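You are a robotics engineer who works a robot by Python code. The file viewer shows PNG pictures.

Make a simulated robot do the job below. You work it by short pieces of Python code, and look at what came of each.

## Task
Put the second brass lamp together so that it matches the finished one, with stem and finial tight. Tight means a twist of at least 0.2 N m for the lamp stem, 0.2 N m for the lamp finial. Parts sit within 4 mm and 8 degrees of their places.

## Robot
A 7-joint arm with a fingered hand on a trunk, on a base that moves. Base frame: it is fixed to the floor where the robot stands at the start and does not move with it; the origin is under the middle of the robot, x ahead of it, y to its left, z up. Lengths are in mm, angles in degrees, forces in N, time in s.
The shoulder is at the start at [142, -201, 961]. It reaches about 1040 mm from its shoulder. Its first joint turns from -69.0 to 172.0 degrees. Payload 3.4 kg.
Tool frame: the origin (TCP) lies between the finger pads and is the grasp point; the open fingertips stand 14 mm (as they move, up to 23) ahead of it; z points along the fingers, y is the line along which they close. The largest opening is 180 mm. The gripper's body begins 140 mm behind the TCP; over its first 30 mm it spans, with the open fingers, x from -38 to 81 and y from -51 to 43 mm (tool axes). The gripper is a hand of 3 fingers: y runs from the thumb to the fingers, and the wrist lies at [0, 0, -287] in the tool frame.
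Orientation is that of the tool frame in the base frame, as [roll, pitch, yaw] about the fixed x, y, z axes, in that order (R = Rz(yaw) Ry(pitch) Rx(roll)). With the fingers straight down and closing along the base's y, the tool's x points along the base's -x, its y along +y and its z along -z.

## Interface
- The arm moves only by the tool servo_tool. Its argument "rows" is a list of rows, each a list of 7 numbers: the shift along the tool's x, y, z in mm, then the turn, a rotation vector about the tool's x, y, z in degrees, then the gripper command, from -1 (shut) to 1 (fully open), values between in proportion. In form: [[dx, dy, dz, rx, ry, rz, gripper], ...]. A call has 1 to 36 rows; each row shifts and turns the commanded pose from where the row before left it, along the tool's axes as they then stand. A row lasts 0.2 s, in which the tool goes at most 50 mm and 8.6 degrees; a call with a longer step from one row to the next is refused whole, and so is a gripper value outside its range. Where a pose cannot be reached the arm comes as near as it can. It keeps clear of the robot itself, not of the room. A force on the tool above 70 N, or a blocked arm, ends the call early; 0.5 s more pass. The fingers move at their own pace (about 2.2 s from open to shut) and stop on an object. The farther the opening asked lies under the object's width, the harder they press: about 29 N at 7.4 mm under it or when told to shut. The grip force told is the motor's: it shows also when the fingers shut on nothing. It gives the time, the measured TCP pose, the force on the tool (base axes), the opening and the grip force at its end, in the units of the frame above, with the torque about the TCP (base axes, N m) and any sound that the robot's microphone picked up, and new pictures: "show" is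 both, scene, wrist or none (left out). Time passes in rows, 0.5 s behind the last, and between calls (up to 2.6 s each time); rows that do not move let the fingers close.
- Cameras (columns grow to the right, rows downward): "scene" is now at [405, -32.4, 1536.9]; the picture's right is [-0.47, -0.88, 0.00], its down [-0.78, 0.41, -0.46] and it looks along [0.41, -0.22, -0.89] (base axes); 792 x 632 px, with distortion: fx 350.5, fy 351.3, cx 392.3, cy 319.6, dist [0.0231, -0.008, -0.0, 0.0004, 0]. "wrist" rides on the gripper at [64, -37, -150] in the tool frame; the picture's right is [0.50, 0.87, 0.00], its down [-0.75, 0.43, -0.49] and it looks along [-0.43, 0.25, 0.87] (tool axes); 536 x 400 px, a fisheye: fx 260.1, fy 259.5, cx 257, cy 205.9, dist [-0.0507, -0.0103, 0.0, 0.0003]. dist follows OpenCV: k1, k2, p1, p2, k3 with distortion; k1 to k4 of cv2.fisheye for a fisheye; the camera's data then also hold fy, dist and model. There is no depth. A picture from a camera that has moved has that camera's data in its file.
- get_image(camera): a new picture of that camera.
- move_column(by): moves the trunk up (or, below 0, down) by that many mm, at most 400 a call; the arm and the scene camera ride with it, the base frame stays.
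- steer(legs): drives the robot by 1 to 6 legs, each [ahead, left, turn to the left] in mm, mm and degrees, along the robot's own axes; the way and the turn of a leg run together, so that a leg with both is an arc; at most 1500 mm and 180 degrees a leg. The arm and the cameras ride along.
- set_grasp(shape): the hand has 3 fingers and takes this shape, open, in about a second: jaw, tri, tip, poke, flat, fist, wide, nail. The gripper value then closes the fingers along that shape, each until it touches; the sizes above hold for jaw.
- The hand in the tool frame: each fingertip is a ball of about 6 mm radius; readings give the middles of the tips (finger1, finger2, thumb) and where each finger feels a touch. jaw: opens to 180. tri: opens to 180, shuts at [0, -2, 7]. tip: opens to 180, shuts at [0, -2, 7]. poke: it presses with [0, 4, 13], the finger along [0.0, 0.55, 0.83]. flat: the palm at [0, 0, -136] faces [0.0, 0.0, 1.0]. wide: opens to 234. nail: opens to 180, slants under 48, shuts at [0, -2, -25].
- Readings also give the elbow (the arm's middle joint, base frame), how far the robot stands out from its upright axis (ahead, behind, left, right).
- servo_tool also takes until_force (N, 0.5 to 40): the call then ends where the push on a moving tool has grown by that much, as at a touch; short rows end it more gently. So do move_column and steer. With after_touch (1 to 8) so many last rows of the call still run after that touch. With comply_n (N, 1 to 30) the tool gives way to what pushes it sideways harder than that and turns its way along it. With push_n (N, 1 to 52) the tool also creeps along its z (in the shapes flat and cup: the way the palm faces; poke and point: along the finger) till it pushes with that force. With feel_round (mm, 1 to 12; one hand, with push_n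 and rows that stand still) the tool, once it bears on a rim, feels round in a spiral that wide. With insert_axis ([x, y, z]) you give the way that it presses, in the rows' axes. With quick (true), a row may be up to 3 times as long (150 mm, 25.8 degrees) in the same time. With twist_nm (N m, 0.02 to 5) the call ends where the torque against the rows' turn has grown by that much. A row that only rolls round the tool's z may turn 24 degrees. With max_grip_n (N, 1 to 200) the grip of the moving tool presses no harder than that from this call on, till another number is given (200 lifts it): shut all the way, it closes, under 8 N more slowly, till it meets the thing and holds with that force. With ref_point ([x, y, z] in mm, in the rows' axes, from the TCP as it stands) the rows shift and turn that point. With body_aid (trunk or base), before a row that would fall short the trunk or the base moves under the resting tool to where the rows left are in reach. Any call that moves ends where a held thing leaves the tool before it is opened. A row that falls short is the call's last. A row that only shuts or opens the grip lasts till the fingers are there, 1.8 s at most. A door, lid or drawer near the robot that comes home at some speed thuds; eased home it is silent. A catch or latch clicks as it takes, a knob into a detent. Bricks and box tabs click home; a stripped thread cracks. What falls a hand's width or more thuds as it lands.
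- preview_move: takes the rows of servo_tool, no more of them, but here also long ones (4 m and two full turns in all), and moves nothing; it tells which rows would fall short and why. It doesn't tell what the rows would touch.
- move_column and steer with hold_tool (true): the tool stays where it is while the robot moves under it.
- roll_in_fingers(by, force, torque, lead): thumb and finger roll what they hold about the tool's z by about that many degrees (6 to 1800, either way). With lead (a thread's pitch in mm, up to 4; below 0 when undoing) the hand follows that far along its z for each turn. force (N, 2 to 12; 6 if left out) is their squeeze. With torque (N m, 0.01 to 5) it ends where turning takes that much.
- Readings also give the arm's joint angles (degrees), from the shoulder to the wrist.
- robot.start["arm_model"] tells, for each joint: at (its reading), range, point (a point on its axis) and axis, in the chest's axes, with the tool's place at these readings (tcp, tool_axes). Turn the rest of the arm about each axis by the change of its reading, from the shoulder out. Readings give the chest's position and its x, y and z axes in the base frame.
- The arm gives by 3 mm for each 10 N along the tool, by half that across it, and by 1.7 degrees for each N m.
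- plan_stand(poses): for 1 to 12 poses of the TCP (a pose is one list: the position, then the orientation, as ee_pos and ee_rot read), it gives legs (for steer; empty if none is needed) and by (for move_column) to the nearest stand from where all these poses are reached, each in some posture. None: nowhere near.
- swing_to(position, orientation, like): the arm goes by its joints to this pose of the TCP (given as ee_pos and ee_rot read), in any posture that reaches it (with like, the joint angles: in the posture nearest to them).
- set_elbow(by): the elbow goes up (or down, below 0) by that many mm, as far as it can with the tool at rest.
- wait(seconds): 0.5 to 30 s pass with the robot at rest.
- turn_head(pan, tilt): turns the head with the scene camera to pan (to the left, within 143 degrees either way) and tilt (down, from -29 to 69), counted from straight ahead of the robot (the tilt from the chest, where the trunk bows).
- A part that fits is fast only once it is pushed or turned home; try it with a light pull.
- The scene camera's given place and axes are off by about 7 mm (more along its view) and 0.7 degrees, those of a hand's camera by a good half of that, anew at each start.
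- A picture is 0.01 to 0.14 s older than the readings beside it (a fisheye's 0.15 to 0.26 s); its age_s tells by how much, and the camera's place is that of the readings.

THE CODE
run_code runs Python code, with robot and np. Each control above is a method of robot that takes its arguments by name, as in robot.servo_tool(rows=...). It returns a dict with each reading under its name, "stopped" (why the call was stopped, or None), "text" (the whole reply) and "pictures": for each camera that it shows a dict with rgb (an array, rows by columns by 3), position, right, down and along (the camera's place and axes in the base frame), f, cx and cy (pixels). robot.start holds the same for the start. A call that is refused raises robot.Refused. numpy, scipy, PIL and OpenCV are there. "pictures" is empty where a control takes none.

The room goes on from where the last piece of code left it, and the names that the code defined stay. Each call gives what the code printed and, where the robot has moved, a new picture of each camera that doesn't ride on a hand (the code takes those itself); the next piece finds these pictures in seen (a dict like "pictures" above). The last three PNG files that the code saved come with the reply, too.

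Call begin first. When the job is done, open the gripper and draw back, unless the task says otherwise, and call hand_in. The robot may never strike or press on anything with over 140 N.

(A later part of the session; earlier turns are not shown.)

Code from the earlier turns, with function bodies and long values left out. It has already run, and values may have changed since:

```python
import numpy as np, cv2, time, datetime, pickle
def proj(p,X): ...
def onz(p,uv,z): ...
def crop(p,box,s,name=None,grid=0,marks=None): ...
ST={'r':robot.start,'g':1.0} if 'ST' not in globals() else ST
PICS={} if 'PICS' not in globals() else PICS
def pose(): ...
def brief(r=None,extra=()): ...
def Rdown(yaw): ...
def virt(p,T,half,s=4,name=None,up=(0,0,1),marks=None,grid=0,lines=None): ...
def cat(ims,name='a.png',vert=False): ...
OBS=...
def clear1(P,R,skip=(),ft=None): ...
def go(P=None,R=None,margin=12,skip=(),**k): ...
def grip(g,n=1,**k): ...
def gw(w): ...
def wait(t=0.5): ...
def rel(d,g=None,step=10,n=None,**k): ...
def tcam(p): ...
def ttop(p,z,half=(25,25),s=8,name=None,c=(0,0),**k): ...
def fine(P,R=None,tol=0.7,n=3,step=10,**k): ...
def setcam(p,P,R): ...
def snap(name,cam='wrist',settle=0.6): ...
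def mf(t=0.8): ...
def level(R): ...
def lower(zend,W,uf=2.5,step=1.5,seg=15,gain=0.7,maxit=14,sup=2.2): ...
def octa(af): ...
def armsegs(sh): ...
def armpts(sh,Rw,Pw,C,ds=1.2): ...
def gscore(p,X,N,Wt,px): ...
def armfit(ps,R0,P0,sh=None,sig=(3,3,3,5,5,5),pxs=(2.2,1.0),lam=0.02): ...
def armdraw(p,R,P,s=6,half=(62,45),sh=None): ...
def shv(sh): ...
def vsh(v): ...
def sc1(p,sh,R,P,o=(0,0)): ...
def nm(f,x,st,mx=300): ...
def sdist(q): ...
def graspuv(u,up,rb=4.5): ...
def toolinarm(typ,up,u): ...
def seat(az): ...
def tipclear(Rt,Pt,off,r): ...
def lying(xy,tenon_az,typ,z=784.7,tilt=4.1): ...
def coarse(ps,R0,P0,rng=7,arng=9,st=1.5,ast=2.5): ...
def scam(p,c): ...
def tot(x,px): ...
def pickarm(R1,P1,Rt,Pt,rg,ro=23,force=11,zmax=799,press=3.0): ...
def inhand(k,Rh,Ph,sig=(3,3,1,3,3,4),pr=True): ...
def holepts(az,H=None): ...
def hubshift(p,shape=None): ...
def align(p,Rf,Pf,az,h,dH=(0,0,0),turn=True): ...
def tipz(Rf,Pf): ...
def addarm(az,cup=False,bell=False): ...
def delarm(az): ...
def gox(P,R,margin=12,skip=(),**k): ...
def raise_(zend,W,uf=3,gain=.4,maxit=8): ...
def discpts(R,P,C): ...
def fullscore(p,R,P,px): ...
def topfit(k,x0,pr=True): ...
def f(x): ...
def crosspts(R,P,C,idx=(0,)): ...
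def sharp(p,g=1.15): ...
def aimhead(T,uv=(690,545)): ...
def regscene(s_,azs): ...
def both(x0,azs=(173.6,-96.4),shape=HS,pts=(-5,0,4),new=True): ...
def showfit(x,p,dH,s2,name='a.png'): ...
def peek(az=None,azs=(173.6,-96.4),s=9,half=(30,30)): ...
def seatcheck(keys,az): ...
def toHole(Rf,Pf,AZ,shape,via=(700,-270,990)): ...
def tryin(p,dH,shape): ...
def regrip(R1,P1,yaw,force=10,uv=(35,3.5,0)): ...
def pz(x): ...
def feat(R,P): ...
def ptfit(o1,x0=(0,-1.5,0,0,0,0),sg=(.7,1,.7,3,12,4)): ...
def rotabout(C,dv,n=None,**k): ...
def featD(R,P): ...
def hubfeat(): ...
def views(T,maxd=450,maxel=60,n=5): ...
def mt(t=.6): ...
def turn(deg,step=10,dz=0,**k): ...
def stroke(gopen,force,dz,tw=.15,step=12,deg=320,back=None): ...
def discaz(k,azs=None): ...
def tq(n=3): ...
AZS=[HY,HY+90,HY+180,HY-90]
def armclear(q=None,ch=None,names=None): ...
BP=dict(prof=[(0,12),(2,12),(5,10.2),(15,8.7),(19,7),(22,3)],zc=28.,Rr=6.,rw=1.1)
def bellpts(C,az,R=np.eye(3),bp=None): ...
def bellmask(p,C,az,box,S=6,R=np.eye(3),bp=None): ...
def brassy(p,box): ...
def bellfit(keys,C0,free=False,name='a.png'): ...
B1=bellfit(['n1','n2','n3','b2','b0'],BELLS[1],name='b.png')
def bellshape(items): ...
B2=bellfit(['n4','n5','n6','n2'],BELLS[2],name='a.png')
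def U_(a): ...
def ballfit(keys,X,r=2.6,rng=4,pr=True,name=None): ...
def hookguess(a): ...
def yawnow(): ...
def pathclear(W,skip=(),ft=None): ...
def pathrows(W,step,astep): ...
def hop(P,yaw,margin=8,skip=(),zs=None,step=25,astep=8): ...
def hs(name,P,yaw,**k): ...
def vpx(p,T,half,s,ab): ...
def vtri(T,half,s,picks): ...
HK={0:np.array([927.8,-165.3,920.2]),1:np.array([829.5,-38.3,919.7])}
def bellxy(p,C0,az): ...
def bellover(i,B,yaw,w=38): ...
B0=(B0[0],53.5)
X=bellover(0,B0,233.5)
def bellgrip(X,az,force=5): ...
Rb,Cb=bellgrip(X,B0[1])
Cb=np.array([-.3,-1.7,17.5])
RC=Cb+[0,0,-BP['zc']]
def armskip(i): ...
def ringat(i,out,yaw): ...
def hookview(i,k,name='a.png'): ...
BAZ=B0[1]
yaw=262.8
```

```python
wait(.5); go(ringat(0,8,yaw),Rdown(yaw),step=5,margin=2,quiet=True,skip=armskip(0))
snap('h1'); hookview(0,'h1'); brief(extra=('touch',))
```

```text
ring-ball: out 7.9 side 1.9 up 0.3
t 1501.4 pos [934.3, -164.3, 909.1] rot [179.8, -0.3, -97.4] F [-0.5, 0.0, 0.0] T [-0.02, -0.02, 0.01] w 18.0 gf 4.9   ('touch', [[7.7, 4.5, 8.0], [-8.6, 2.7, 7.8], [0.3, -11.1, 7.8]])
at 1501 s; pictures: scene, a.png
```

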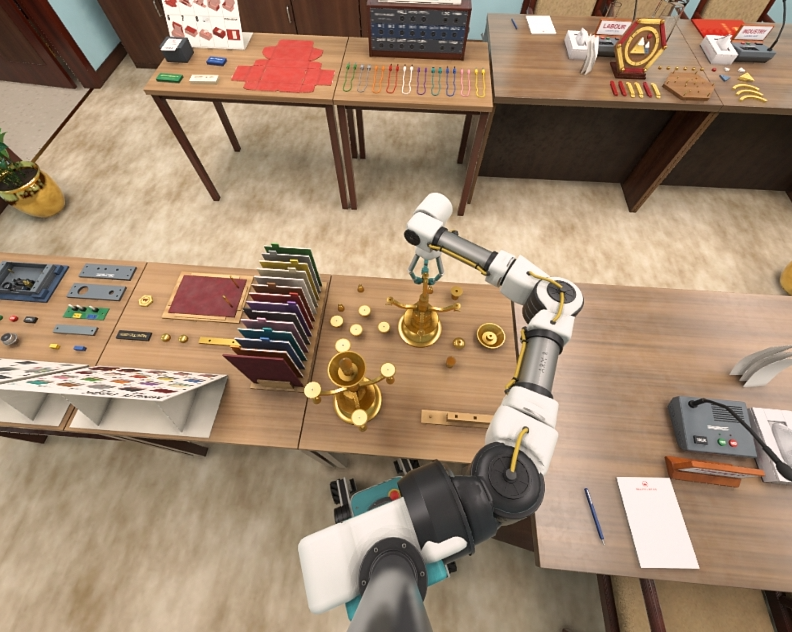

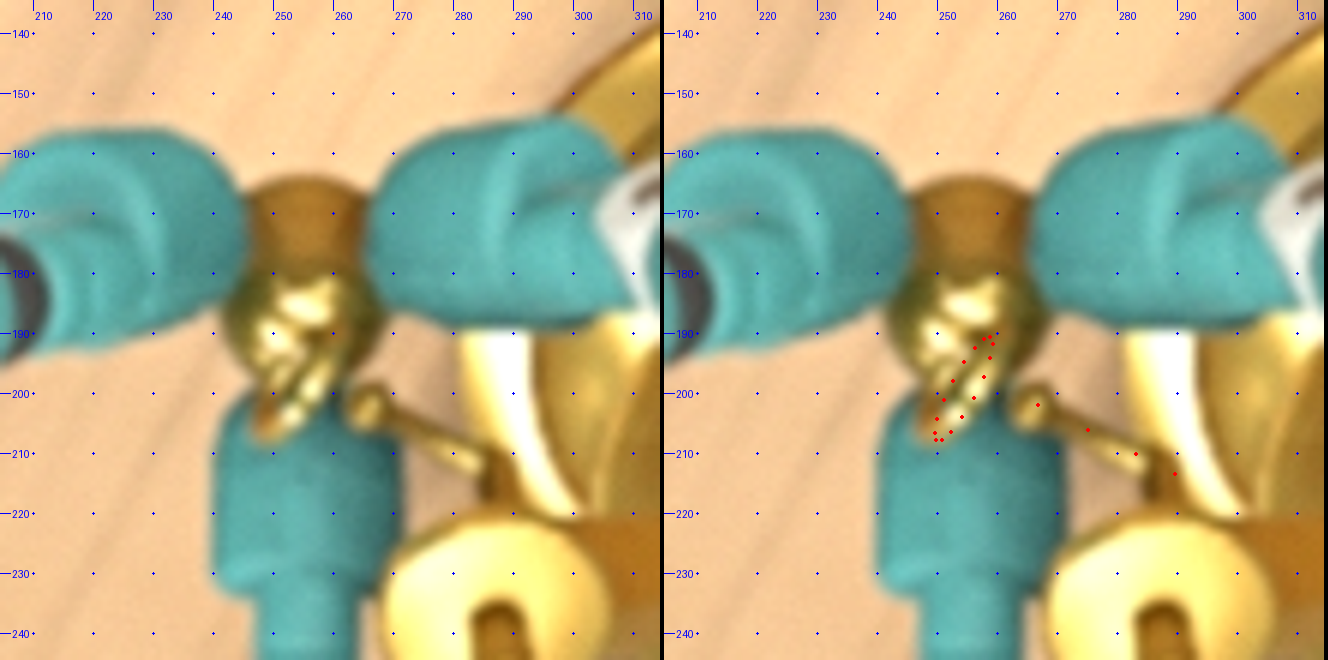

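```python
def hookerr(i,k):
    P,R=PICS[k]['tcp']; e=P+R@RC-HK[i]; u=U_(AZS[i]); return np.array([e@u,e@np.cross([0,0,1],u),e[2]])
def hookmove(i,o,s=0,z=0,**k):
    u=U_(AZS[i]); return rel(u*o+np.cross([0,0,1],u)*s+[0,0,z],**k)
e=hookerr(0,'h1'); hookmove(0,-2,-e[1]*.85,-e[2],n=2); W=mf(.6)
r=hookmove(0,-7,step=.7,until_force=1.8); brief(); print(mf(.6)-W); snap('h2',settle=0); a=hookview(0,'h2',None)
if not r['stopped']:
    e=hookerr(0,'h2'); r=hookmove(0,-7.3-e[0],step=.7,until_force=1.8); brief(); print(mf(.6)-W); snap('h3',settle=0); a=cat([a,hookview(0,'h3',None)],None,vert=True)
a.save('a.png')
```

```text
t 1505.3 pos [925.0, -167.9, 908.2] rot [179.8, -0.3, -97.4] F [0.0, -0.3, -1.0] T [0.04, -0.01, 0.02] w 18.3 gf 5.2  
[-0.08 -0.08  0.36]
ring-ball: out -0.9 side -1.4 up 0.2
t 1508.4 pos [917.8, -165.3, 909.5] rot [179.8, -0.3, -97.4] F [0.5, 0.2, -0.8] T [0.0, -0.03, 0.0] w 18.1 gf 5.5  
[ 0.14 -0.09  0.2 ]
ring-ball: out -7.9 side -0.6 up 0.6
at 1509 s; pictures: scene, a.png
```

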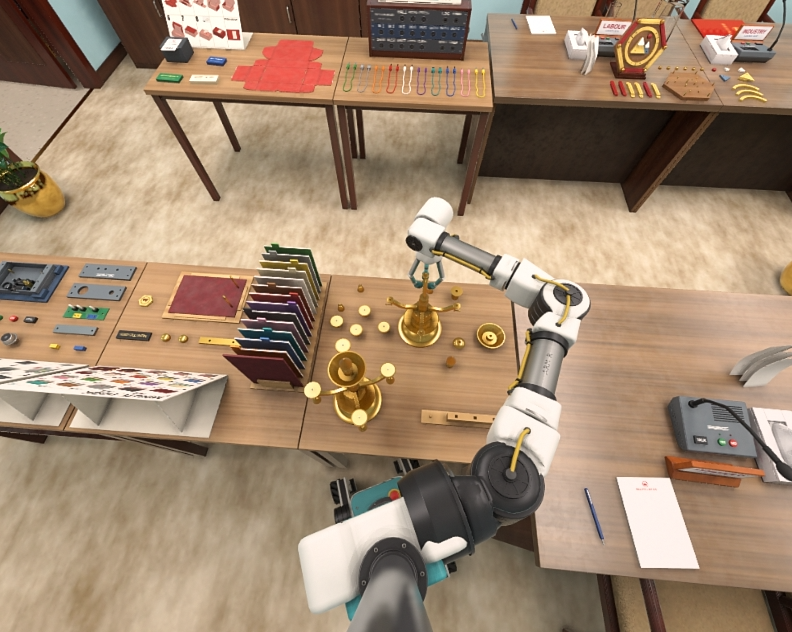

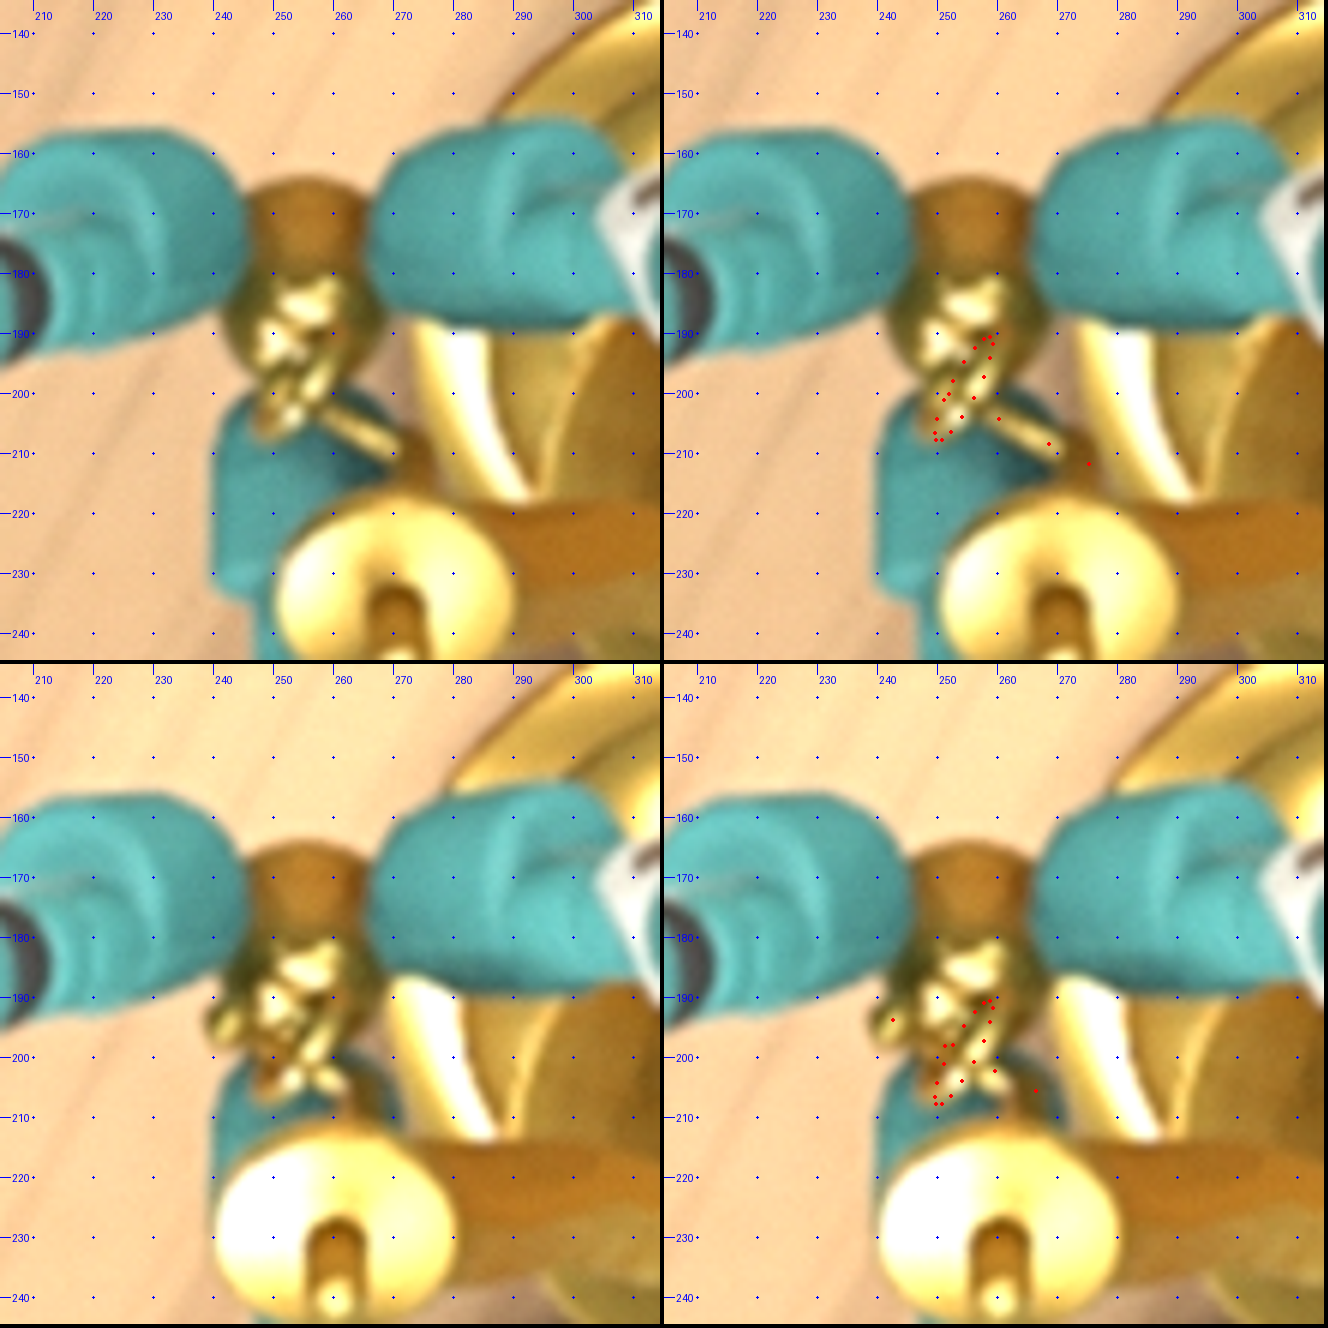

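```python
hookmove(0,1.3,.4,0,n=1); W=mf(.6)
r=rel([0,0,-6],step=.4,until_force=1.5); brief(); print(mf(.6)-W); snap('h4',settle=0); print(hookerr(0,'h4'))
cat([crop(sharp(PICS[k]),(205,135,315,245),6) for k in ('h3','h4')],'a.png')
```

```text
t 1513.6 pos [919.6, -165.7, 905.7] rot [179.8, -0.3, -97.4] F [1.0, 0.1, 1.7] T [-0.01, 0.02, 0.02] w 18.8 gf 5.4 STOP: stopped in row 14: the force on the tool changed by as much as was asked; the commanded pose now lies on the row's line, as far along as the tool got
[ 0.13 -0.25  0.58]
[-6.12 -0.82 -3.2 ]
at 1514 s; pictures: scene, a.png
```

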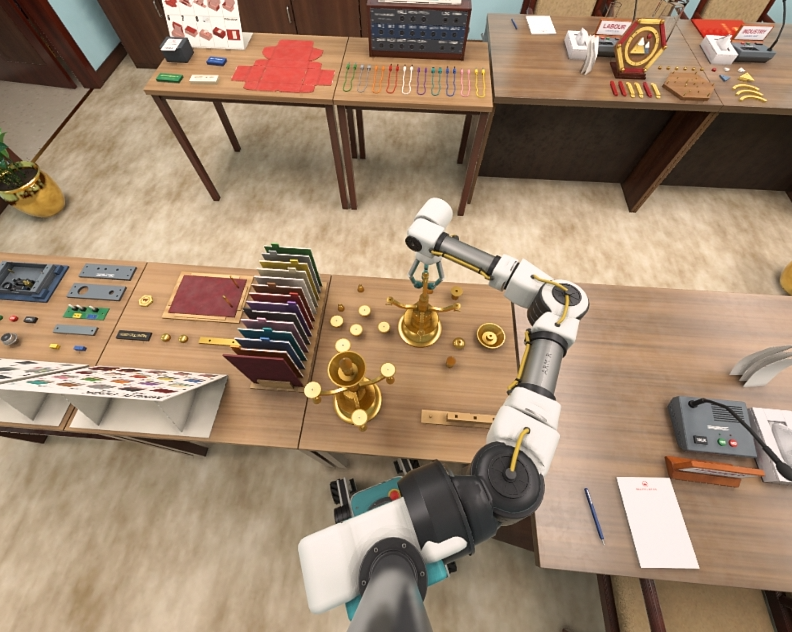

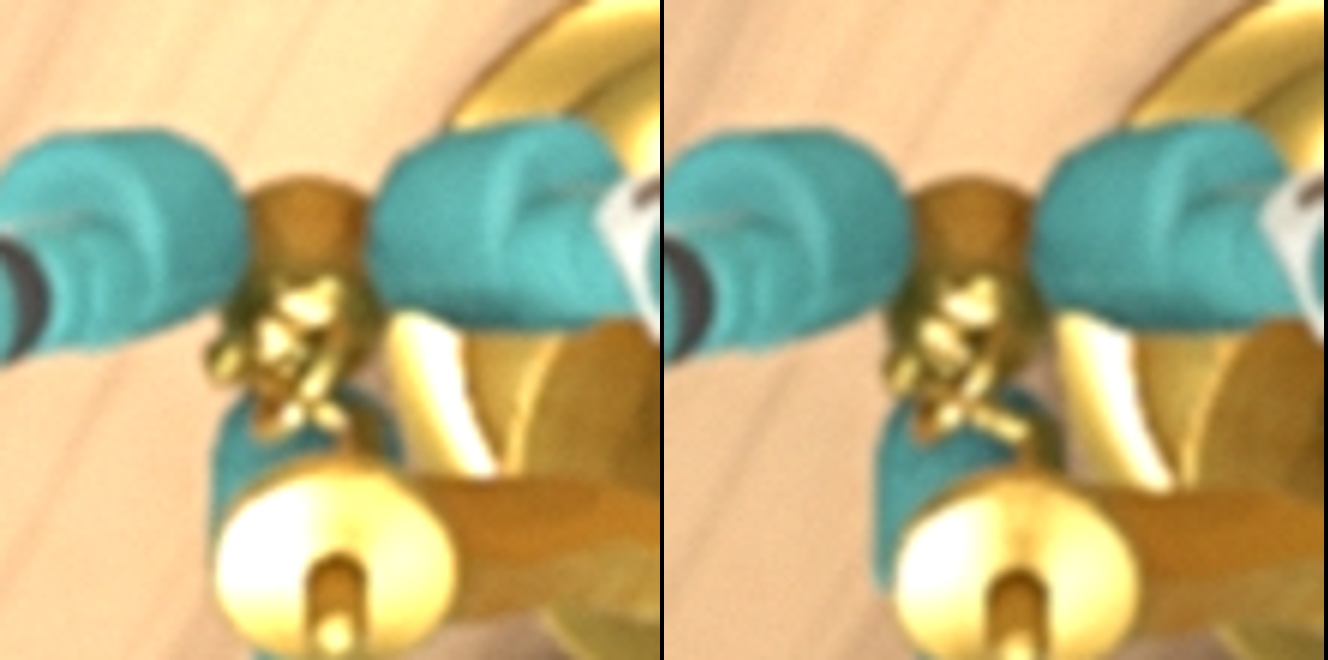

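```python
def bellrelease(i):
    grip(gw(30),2); grip(gw(58),2); snap('h5',settle=1.5)
    r=rel([0,0,75],step=6,until_force=2.5); brief(); snap('h6')
    OBS['hung%d'%i]=(*(HK[i]-6.5*U_(AZS[i]))[:2],13,884,926)
    cat([crop(sharp(PICS[k]),(195,115,325,255),5) for k in ('h5','h6')],'a.png')
bellrelease(0)
```

```text
t 1521.6 pos [920.9, -166.6, 980.3] rot [179.8, -0.3, -97.4] F [-0.7, 0.3, 0.4] T [0.01, -0.02, -0.01] w 58.1 gf 0.0
at 1522 s; pictures: scene, a.png
```

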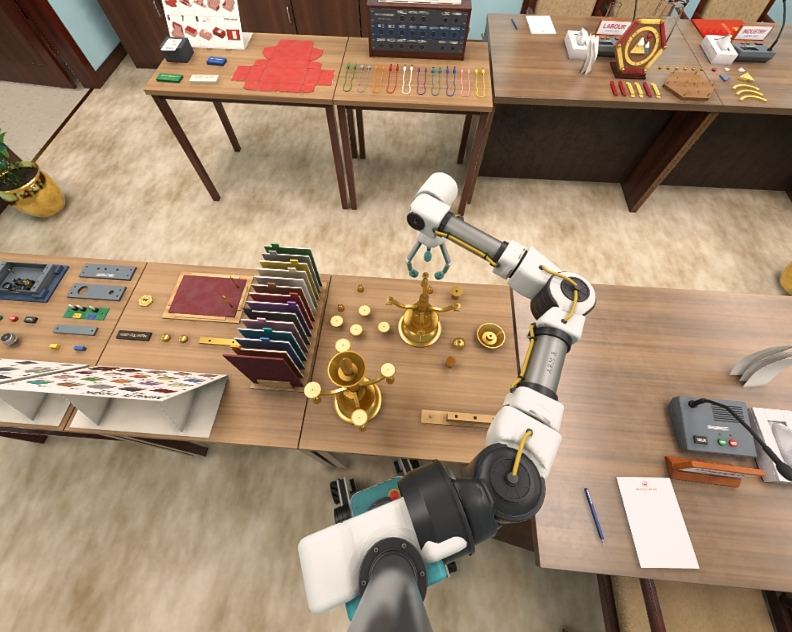

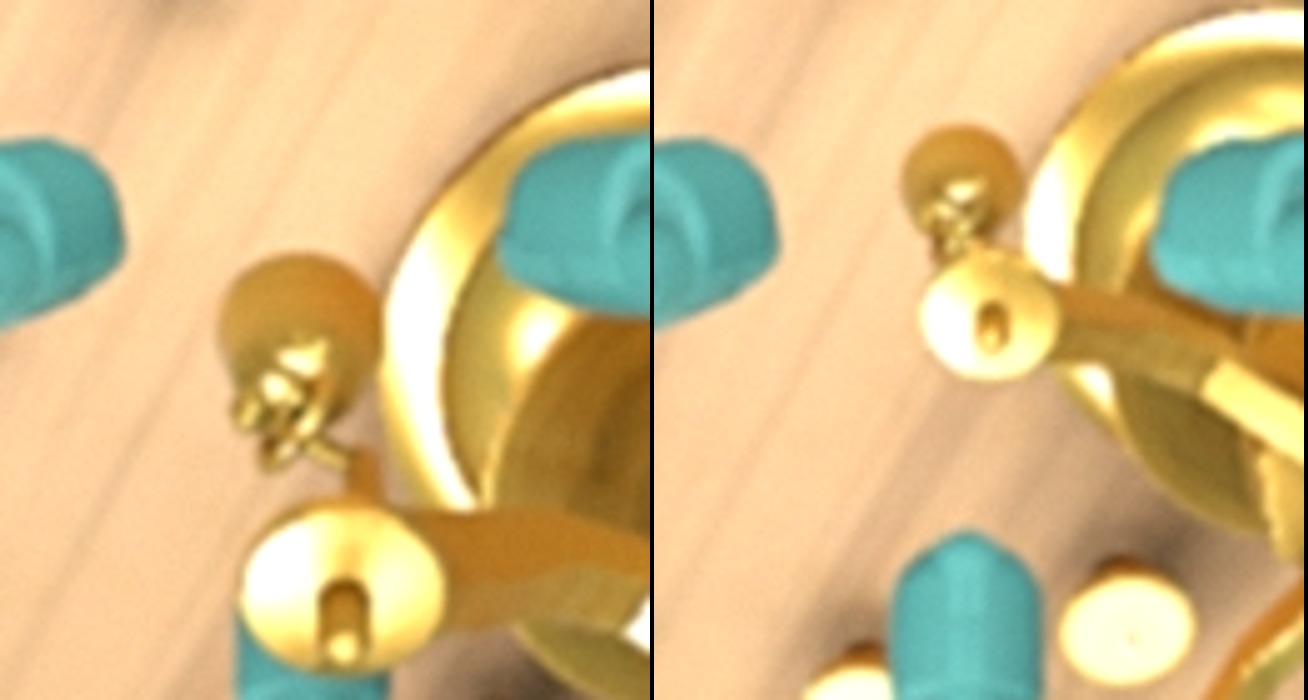

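```python
X=bellover(1,B1,57.6)
```

```text
bell [975.06  56.66 780.  ] d [ -0.68  -1.47 -51.57] [80.5, 14.9, -84.1, 48.6, 79.2, -84.6, 84.4] (39.3, 'L2rod')
clear (37.5, 'bell2')
t 1536.0 pos [974.7, 56.1, 798.2] rot [179.9, 0.2, 57.6] F [0.4, -0.2, -1.1] T [0.0, 0.0, -0.02] w 37.1 gf 0.1   ('touch', None)
bell [975.37  55.71 780.  ] in tool [ 0.41  0.44 17.52]
at 1537 s; pictures: scene, a.png
```

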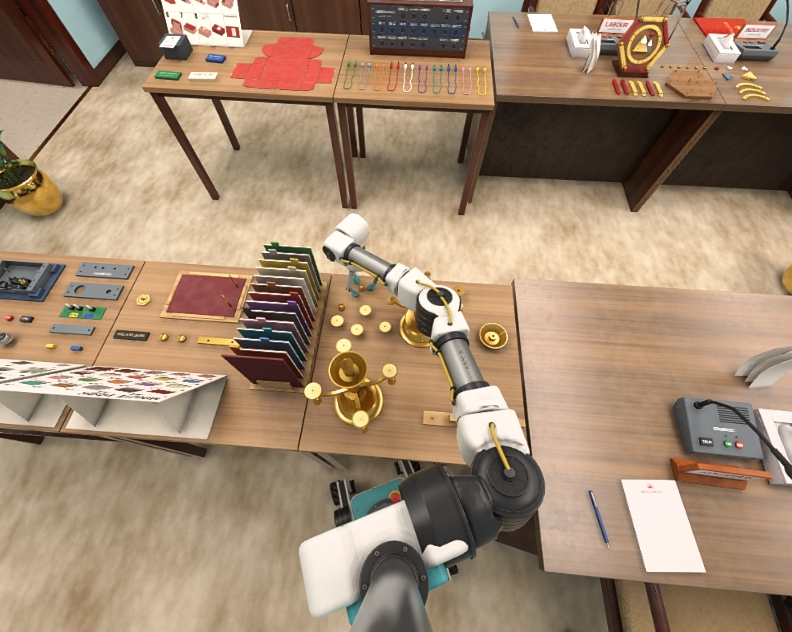

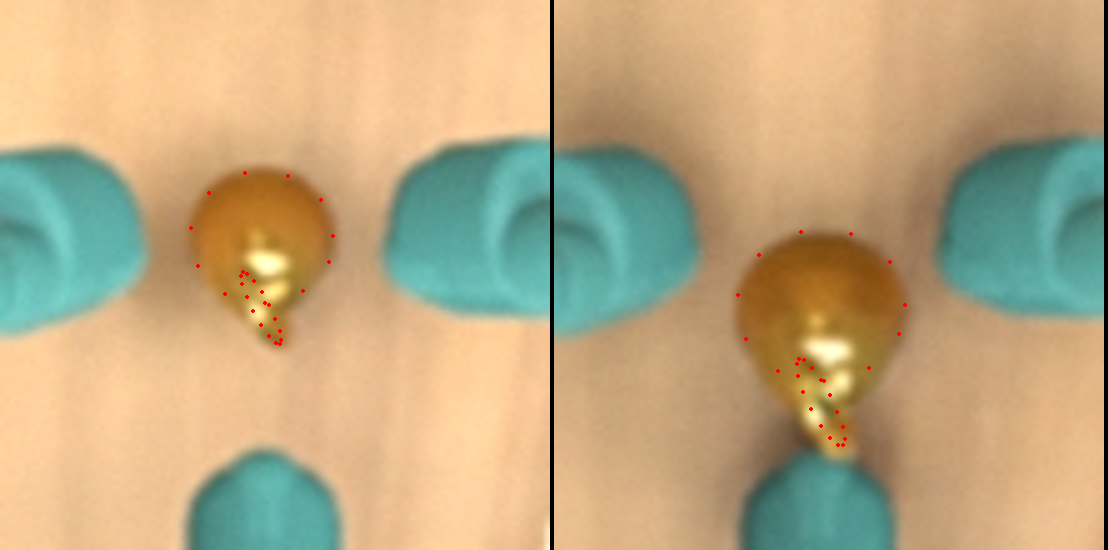

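```python
Rb,Cb=bellgrip(X,B1[1]); BAZ=B1[1]; del OBS['bell1']
```

```text
t 1540.0 pos [975.8, 56.1, 796.9] rot [179.9, 0.1, 57.6] F [-0.4, -0.7, 0.2] T [0.01, 0.02, 0.0] w 15.5 gf 3.9   ('touch', [[8.0, 4.7, 8.1], [-9.1, 4.8, 7.9], [0.2, -9.1, 9.0]]) ('fingertips', [[11.6, 6.8, 7.1], [-12.1, 8.0, 7.0], [0.4, -14.1, 6.9]]) ('mean force', [-0.29, 0.35, 0.14])
t 1542.9 pos [975.1, 55.0, 841.5] rot [179.9, 0.1, 57.6] F [0.4, -0.5, 0.0] T [0.0, 0.0, -0.02] w 15.5 gf 3.4   ('touch', [[7.7, 5.2, 7.8], [-9.4, 5.3, 8.0], [0.0, -9.2, 8.9]])
[ 0.06  0.1  -0.26] zb 17.396784659423474
at 1544 s; pictures: scene, a.png
```

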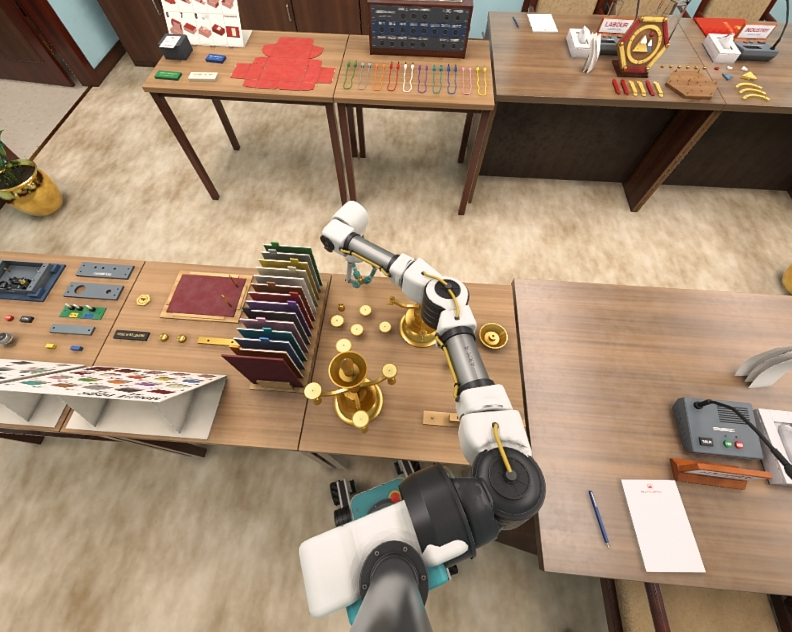

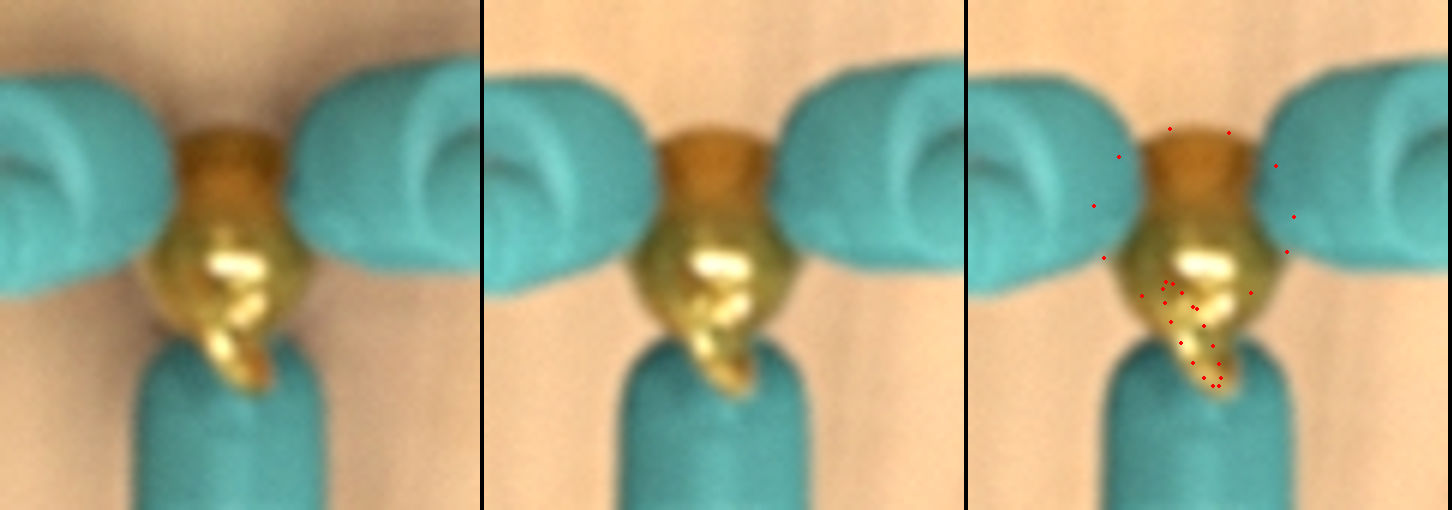

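```python
def hookapproach(i,yaw):
    hop(ringat(i,42,yaw),yaw); print(armclear(),ST['r']['joint angles'])
    wait(.5); go(ringat(i,9,yaw),Rdown(yaw),step=5,margin=2,quiet=True,skip=armskip(i))
    snap('h1'); hookview(i,'h1'); brief(extra=('touch',))
Cb=np.array([.2,.4,17.4]); RC=Cb+[0,0,-BP['zc']]
hookapproach(1,112.5)
```

```text
(70.1, 'L2rod') [82.1, 40.2, -83.1, 101.7, 82.2, -91.7, 56.3]
ring-ball: out 8.0 side -0.3 up 0.4
t 1548.5 pos [829.9, -31.0, 909.5] rot [179.9, 0.1, 112.4] F [0.1, 0.0, 0.5] T [0.03, -0.01, -0.01] w 14.6 gf 3.2   ('touch', [[7.8, 5.5, 7.9], [-8.8, 4.5, 8.9], [0.1, -9.0, 9.6]])
at 1548 s; pictures: scene, a.png
```

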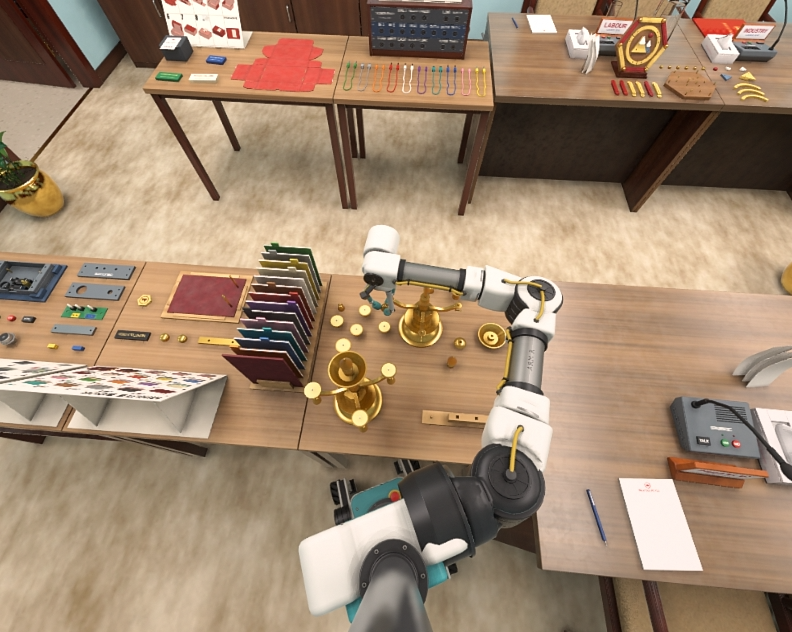

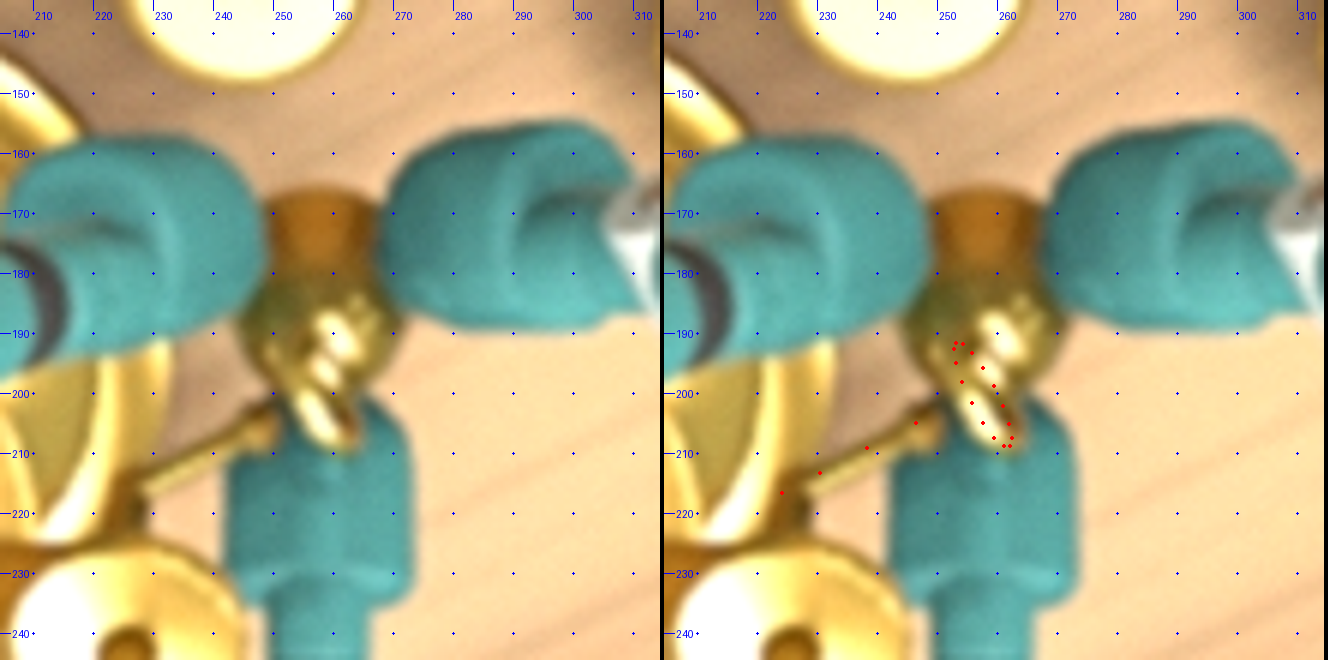

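```python
def hookon(i,obs=None):
    if obs is not None:
        p=PICS['h1']; HK[i]=onz(p,obs,HK[i][2]); print('ball',HK[i])
    e=hookerr(i,'h1'); hookmove(i,-2,-e[1]*.8,-e[2]*.8,n=2); W=mf(.6)
    r=hookmove(i,-(e[0]-2)-6.8,step=.7,until_force=1.8); brief(); print(mf(.6)-W); snap('h3',settle=0); a=hookview(i,'h3',None)
    if not r['stopped']:
        e=hookerr(i,'h3'); hookmove(i,(-6.8-e[0])*.7,-e[1]*.5,0,n=1); W=mf(.5)
        r=rel([0,0,-6],step=.4,until_force=1.5); brief(); print(mf(.6)-W); snap('h4',settle=0); a=cat([a,hookview(i,'h4',None)],None,vert=True)
    a.save('a.png')
hookon(1,(247.5,205.4))
```

```text
ball [830.08 -37.92 919.7 ]
t 1553.8 pos [828.0, -44.3, 907.6] rot [179.9, 0.1, 112.4] F [0.0, -0.3, 0.5] T [-0.01, -0.03, -0.01] w 15.0 gf 3.9  
[0.13 0.1  0.27]
ring-ball: out -6.0 side 0.8 up -0.1
t 1557.8 pos [830.6, -45.1, 906.9] rot [179.9, 0.1, 112.4] F [-0.3, -0.1, 1.8] T [0.0, 0.0, 0.0] w 15.0 gf 3.3 STOP: stopped in row 9: the force on the tool changed by as much as was asked; the commanded pose now lies on the row's line, as far along as the tool got
[0.38 0.   1.73]
ring-ball: out -6.7 side -1.4 up -1.5
at 1558 s; pictures: scene, a.png
```

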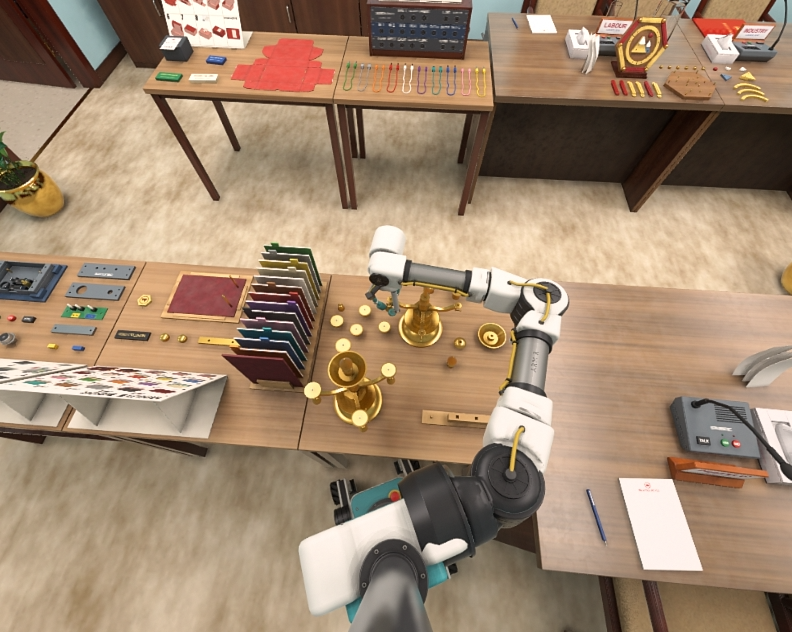

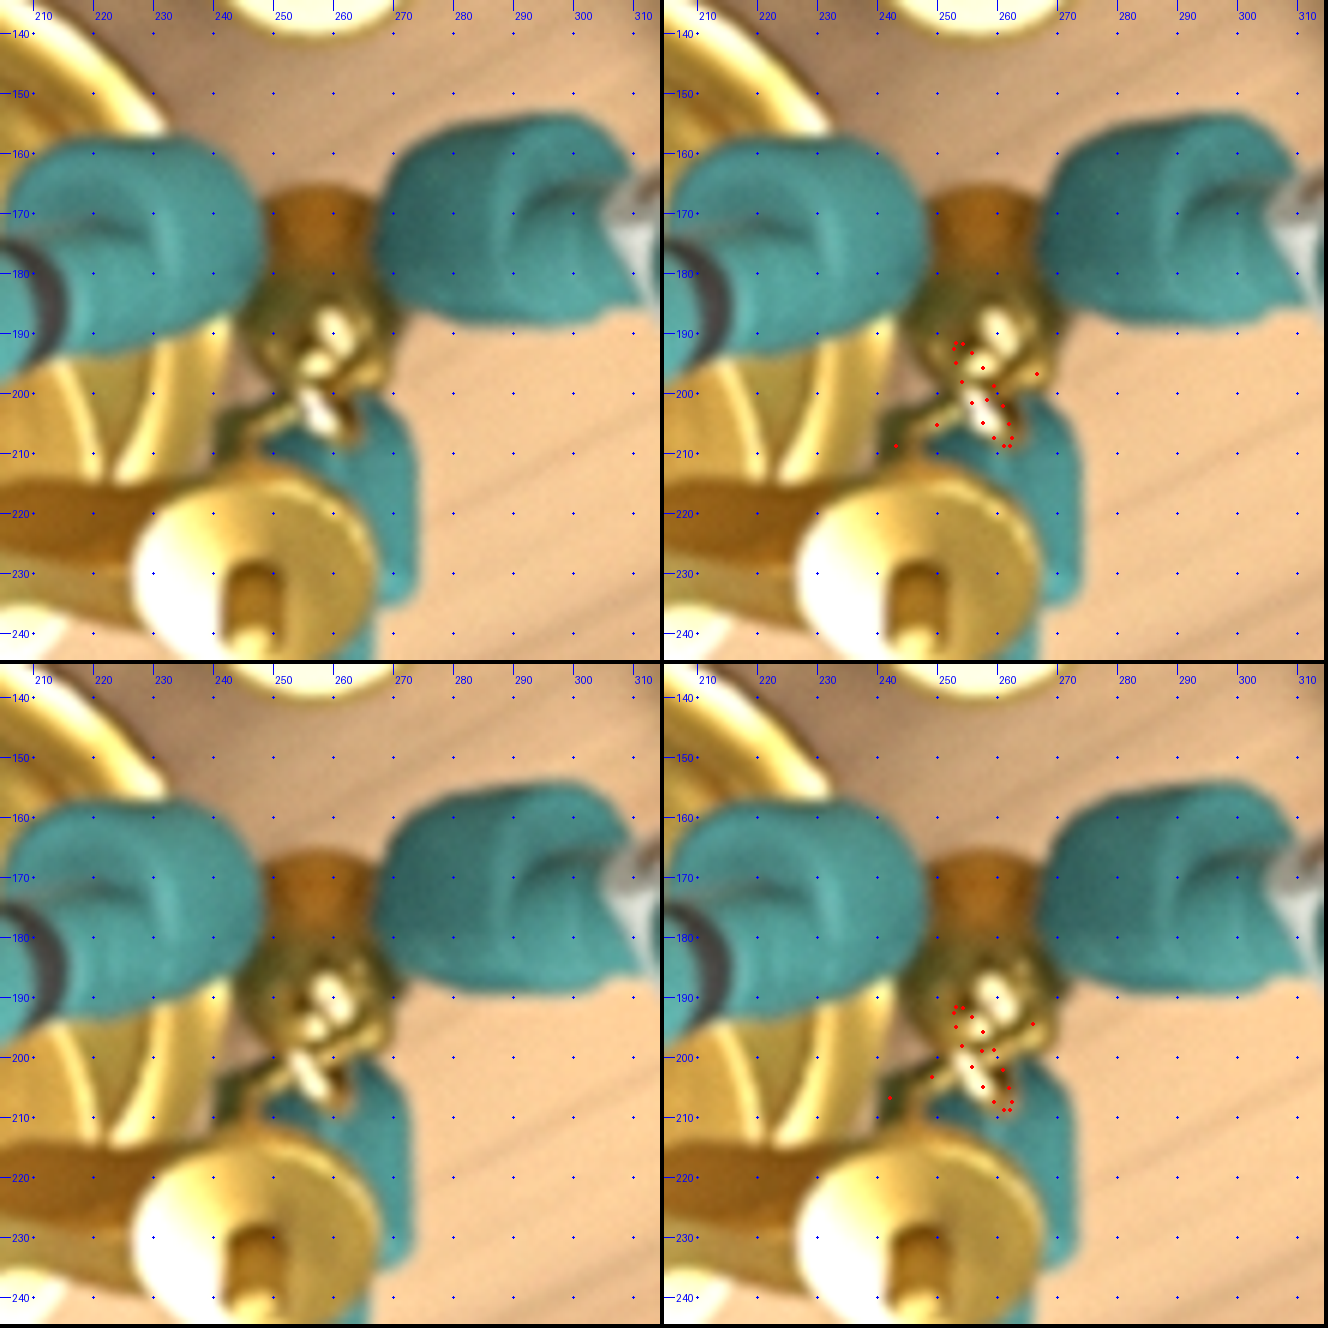

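```python
rel([0,0,.4],n=1); bellrelease(1)
import shutil; shutil.copy('a.png','b.png')
A=AZS[2]; H=hookguess(A)
hs('u1',H+U_(A)*48+[0,0,25],83); print(ST['r']['joint angles'],armclear())
hs('u2',H+U_(A)*48+[0,0,25],203); print(ST['r']['joint angles'],armclear())
A=AZS[3]; H3=hookguess(A)
hs('u3',H3+U_(A)*48+[0,0,25],173); hs('u4',H3+U_(A)*48+[0,0,25],293); print(ST['r']['joint angles'],armclear())
cat([virt(sharp(PICS[k]),T,(16,16),8,marks=[T]) for k,T in (('u1',H),('u2',H),('u3',H3),('u4',H3))],'a.png')
```

```text
t 1566.0 pos [830.0, -44.8, 981.9] rot [179.9, 0.1, 112.4] F [0.5, -0.3, -0.2] T [0.01, -0.03, 0.0] w 56.8 gf 0.0  
[82.7, 68.4, -80.4, 143.6, 88.6, -93.5, 100.4] (128.1, 'L1core')
[78.8, 68.1, -78.3, 143.3, 86.1, -93.8, -20.1] (126.9, 'L1core')
[75.8, 81.1, -73.4, 117.9, 87.5, -91.6, -148.4] (165.1, 'L2rod')
at 1590 s; pictures: scene, b.png, a.png
```

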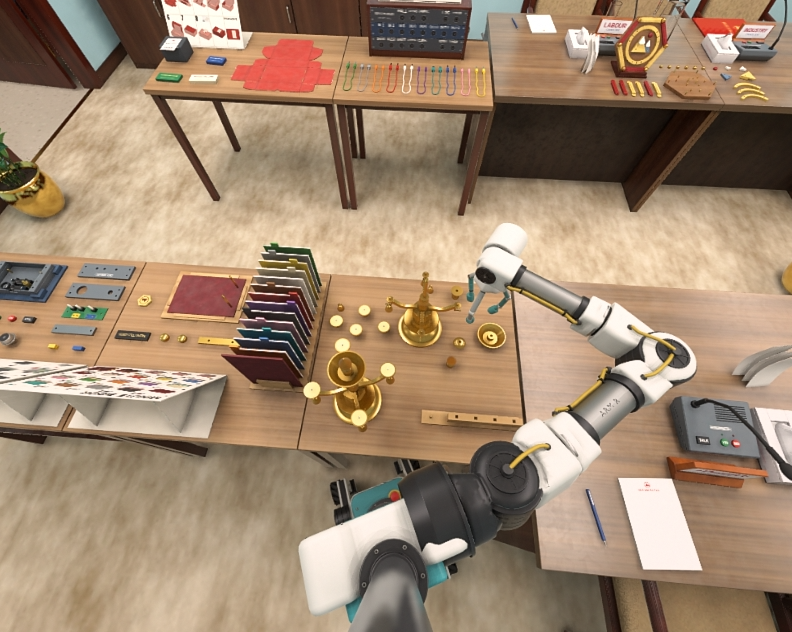

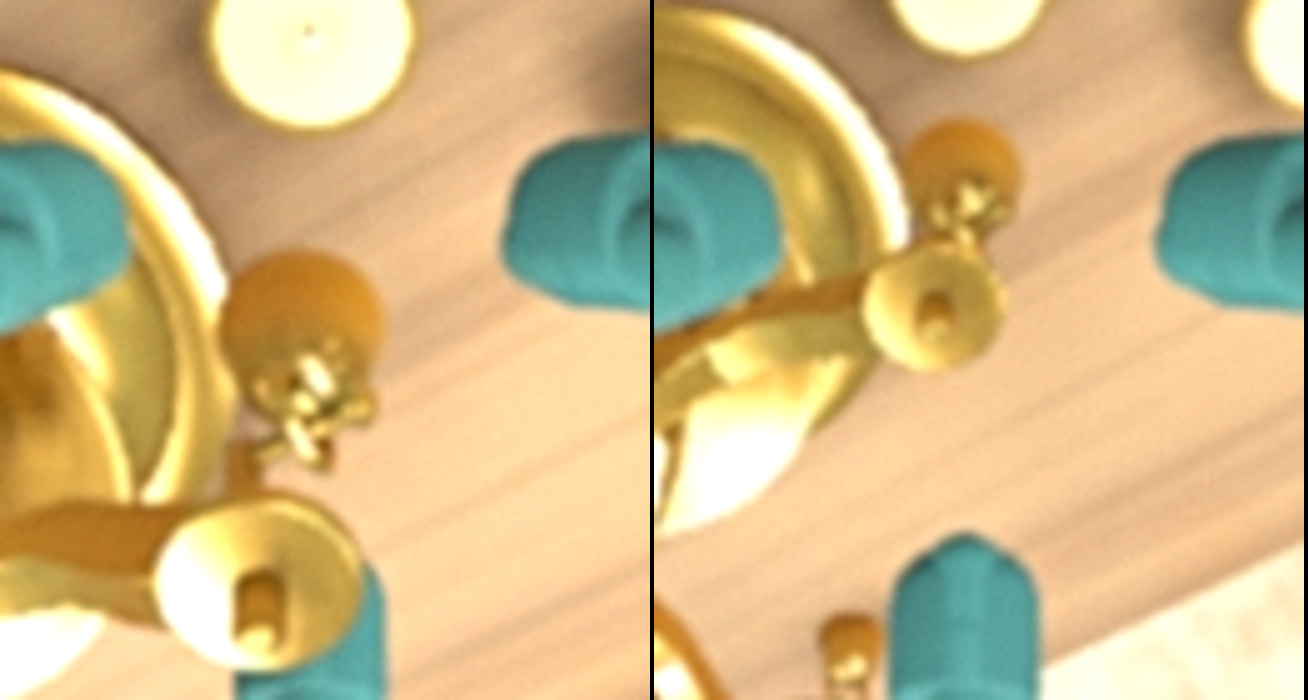

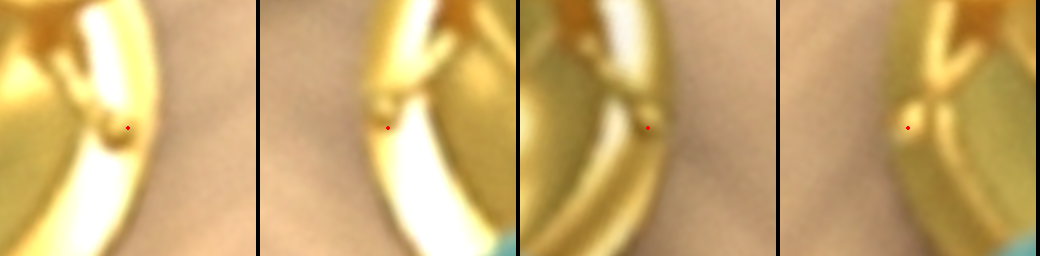

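```python
HK[2]=vtri(H,(16,16),8,[('u1',(117,130)),('u2',(124,111))])
HK[3]=vtri(H3,(16,16),8,[('u3',(129,121)),('u4',(128,120))])
X=bellover(2,B2,272)
```

```text
[ 701.61 -135.63  920.88] [0.6, 0.6] r 113.0 az 172.3
[ 799.95 -263.68  921.94] [0.1, 0.1] r 113.8 az -96.9
bell [896.71 123.23 780.  ] d [  0.2   -1.02 -49.71] [76.0, 15.1, -85.7, 63.8, 76.4, -83.5, -114.6] (36.8, 'folders3')
clear (13.6, 'cup0')
t 1604.5 pos [898.2, 124.0, 796.7] rot [180.0, 0.1, -88.1] F [0.2, 0.1, -0.1] T [0.0, 0.02, 0.0] w 37.7 gf 0.1   ('touch', None)
bell [897.33 124.09 780.  ] in tool [ 0.2   1.07 16.92]
at 1605 s; pictures: scene, a.png
```

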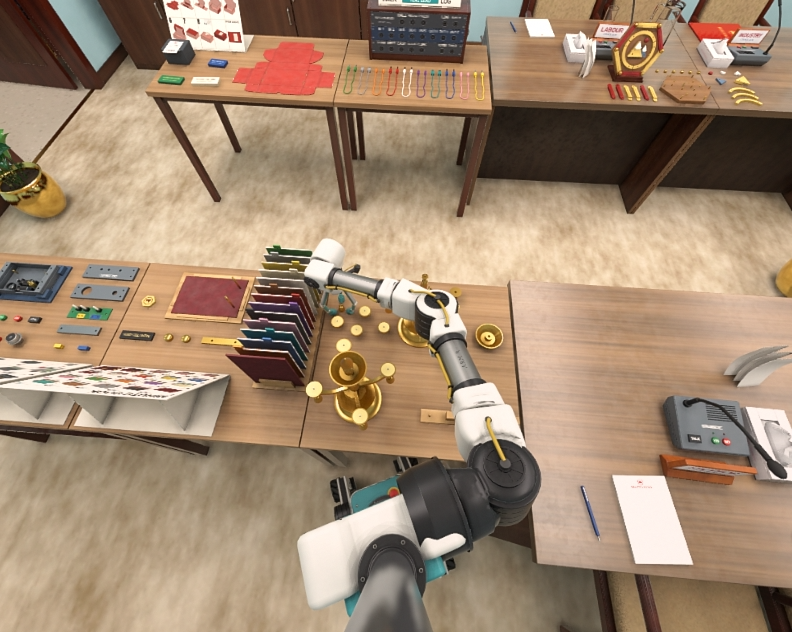

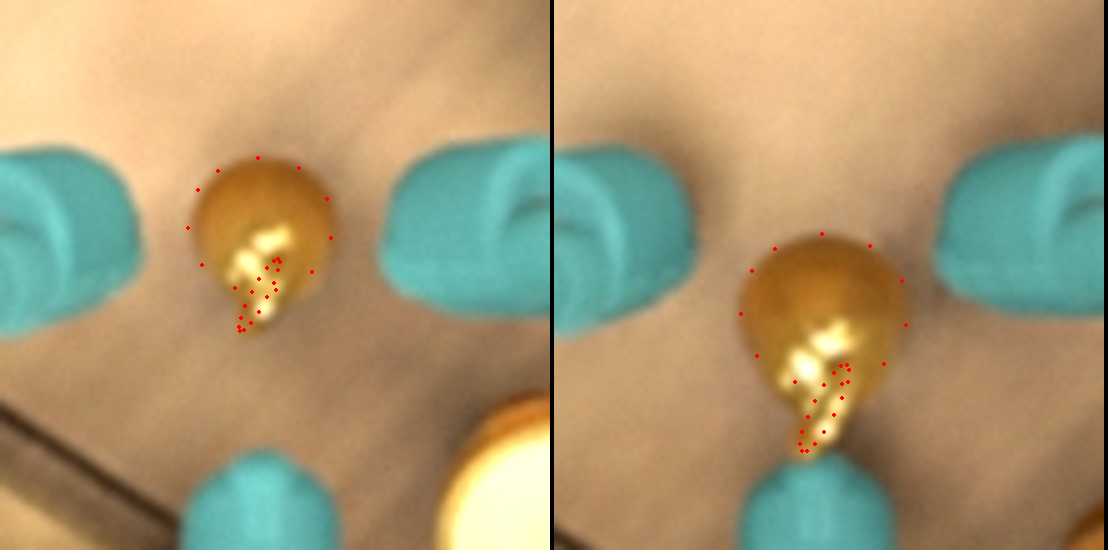

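```python
Rb,Cb=bellgrip(X,B2[1]); BAZ=B2[1]; del OBS['bell2']
```

```text
t 1608.6 pos [898.2, 122.0, 796.5] rot [180.0, 0.1, -88.1] F [0.9, 1.1, -0.7] T [-0.03, 0.01, 0.0] w 16.7 gf 5.2   ('touch', [[8.9, 6.3, 7.9], [-9.3, 5.4, 8.1], [0.2, -10.2, 8.6]]) ('fingertips', [[12.5, 7.2, 7.4], [-13.1, 6.8, 7.0], [0.7, -13.3, 7.5]]) ('mean force', [0.24, 0.04, 0.25])
t 1611.7 pos [897.5, 122.5, 842.7] rot [180.0, 0.1, -88.1] F [-0.3, 0.0, -0.6] T [-0.03, 0.02, 0.02] w 16.9 gf 5.1   ('touch', [[9.6, 6.3, 8.0], [-8.7, 4.4, 7.8], [0.1, -9.1, 8.1]])
[ 0.08 -0.03  0.11] zb 16.85990343641106
at 1612 s; pictures: scene, a.png
```

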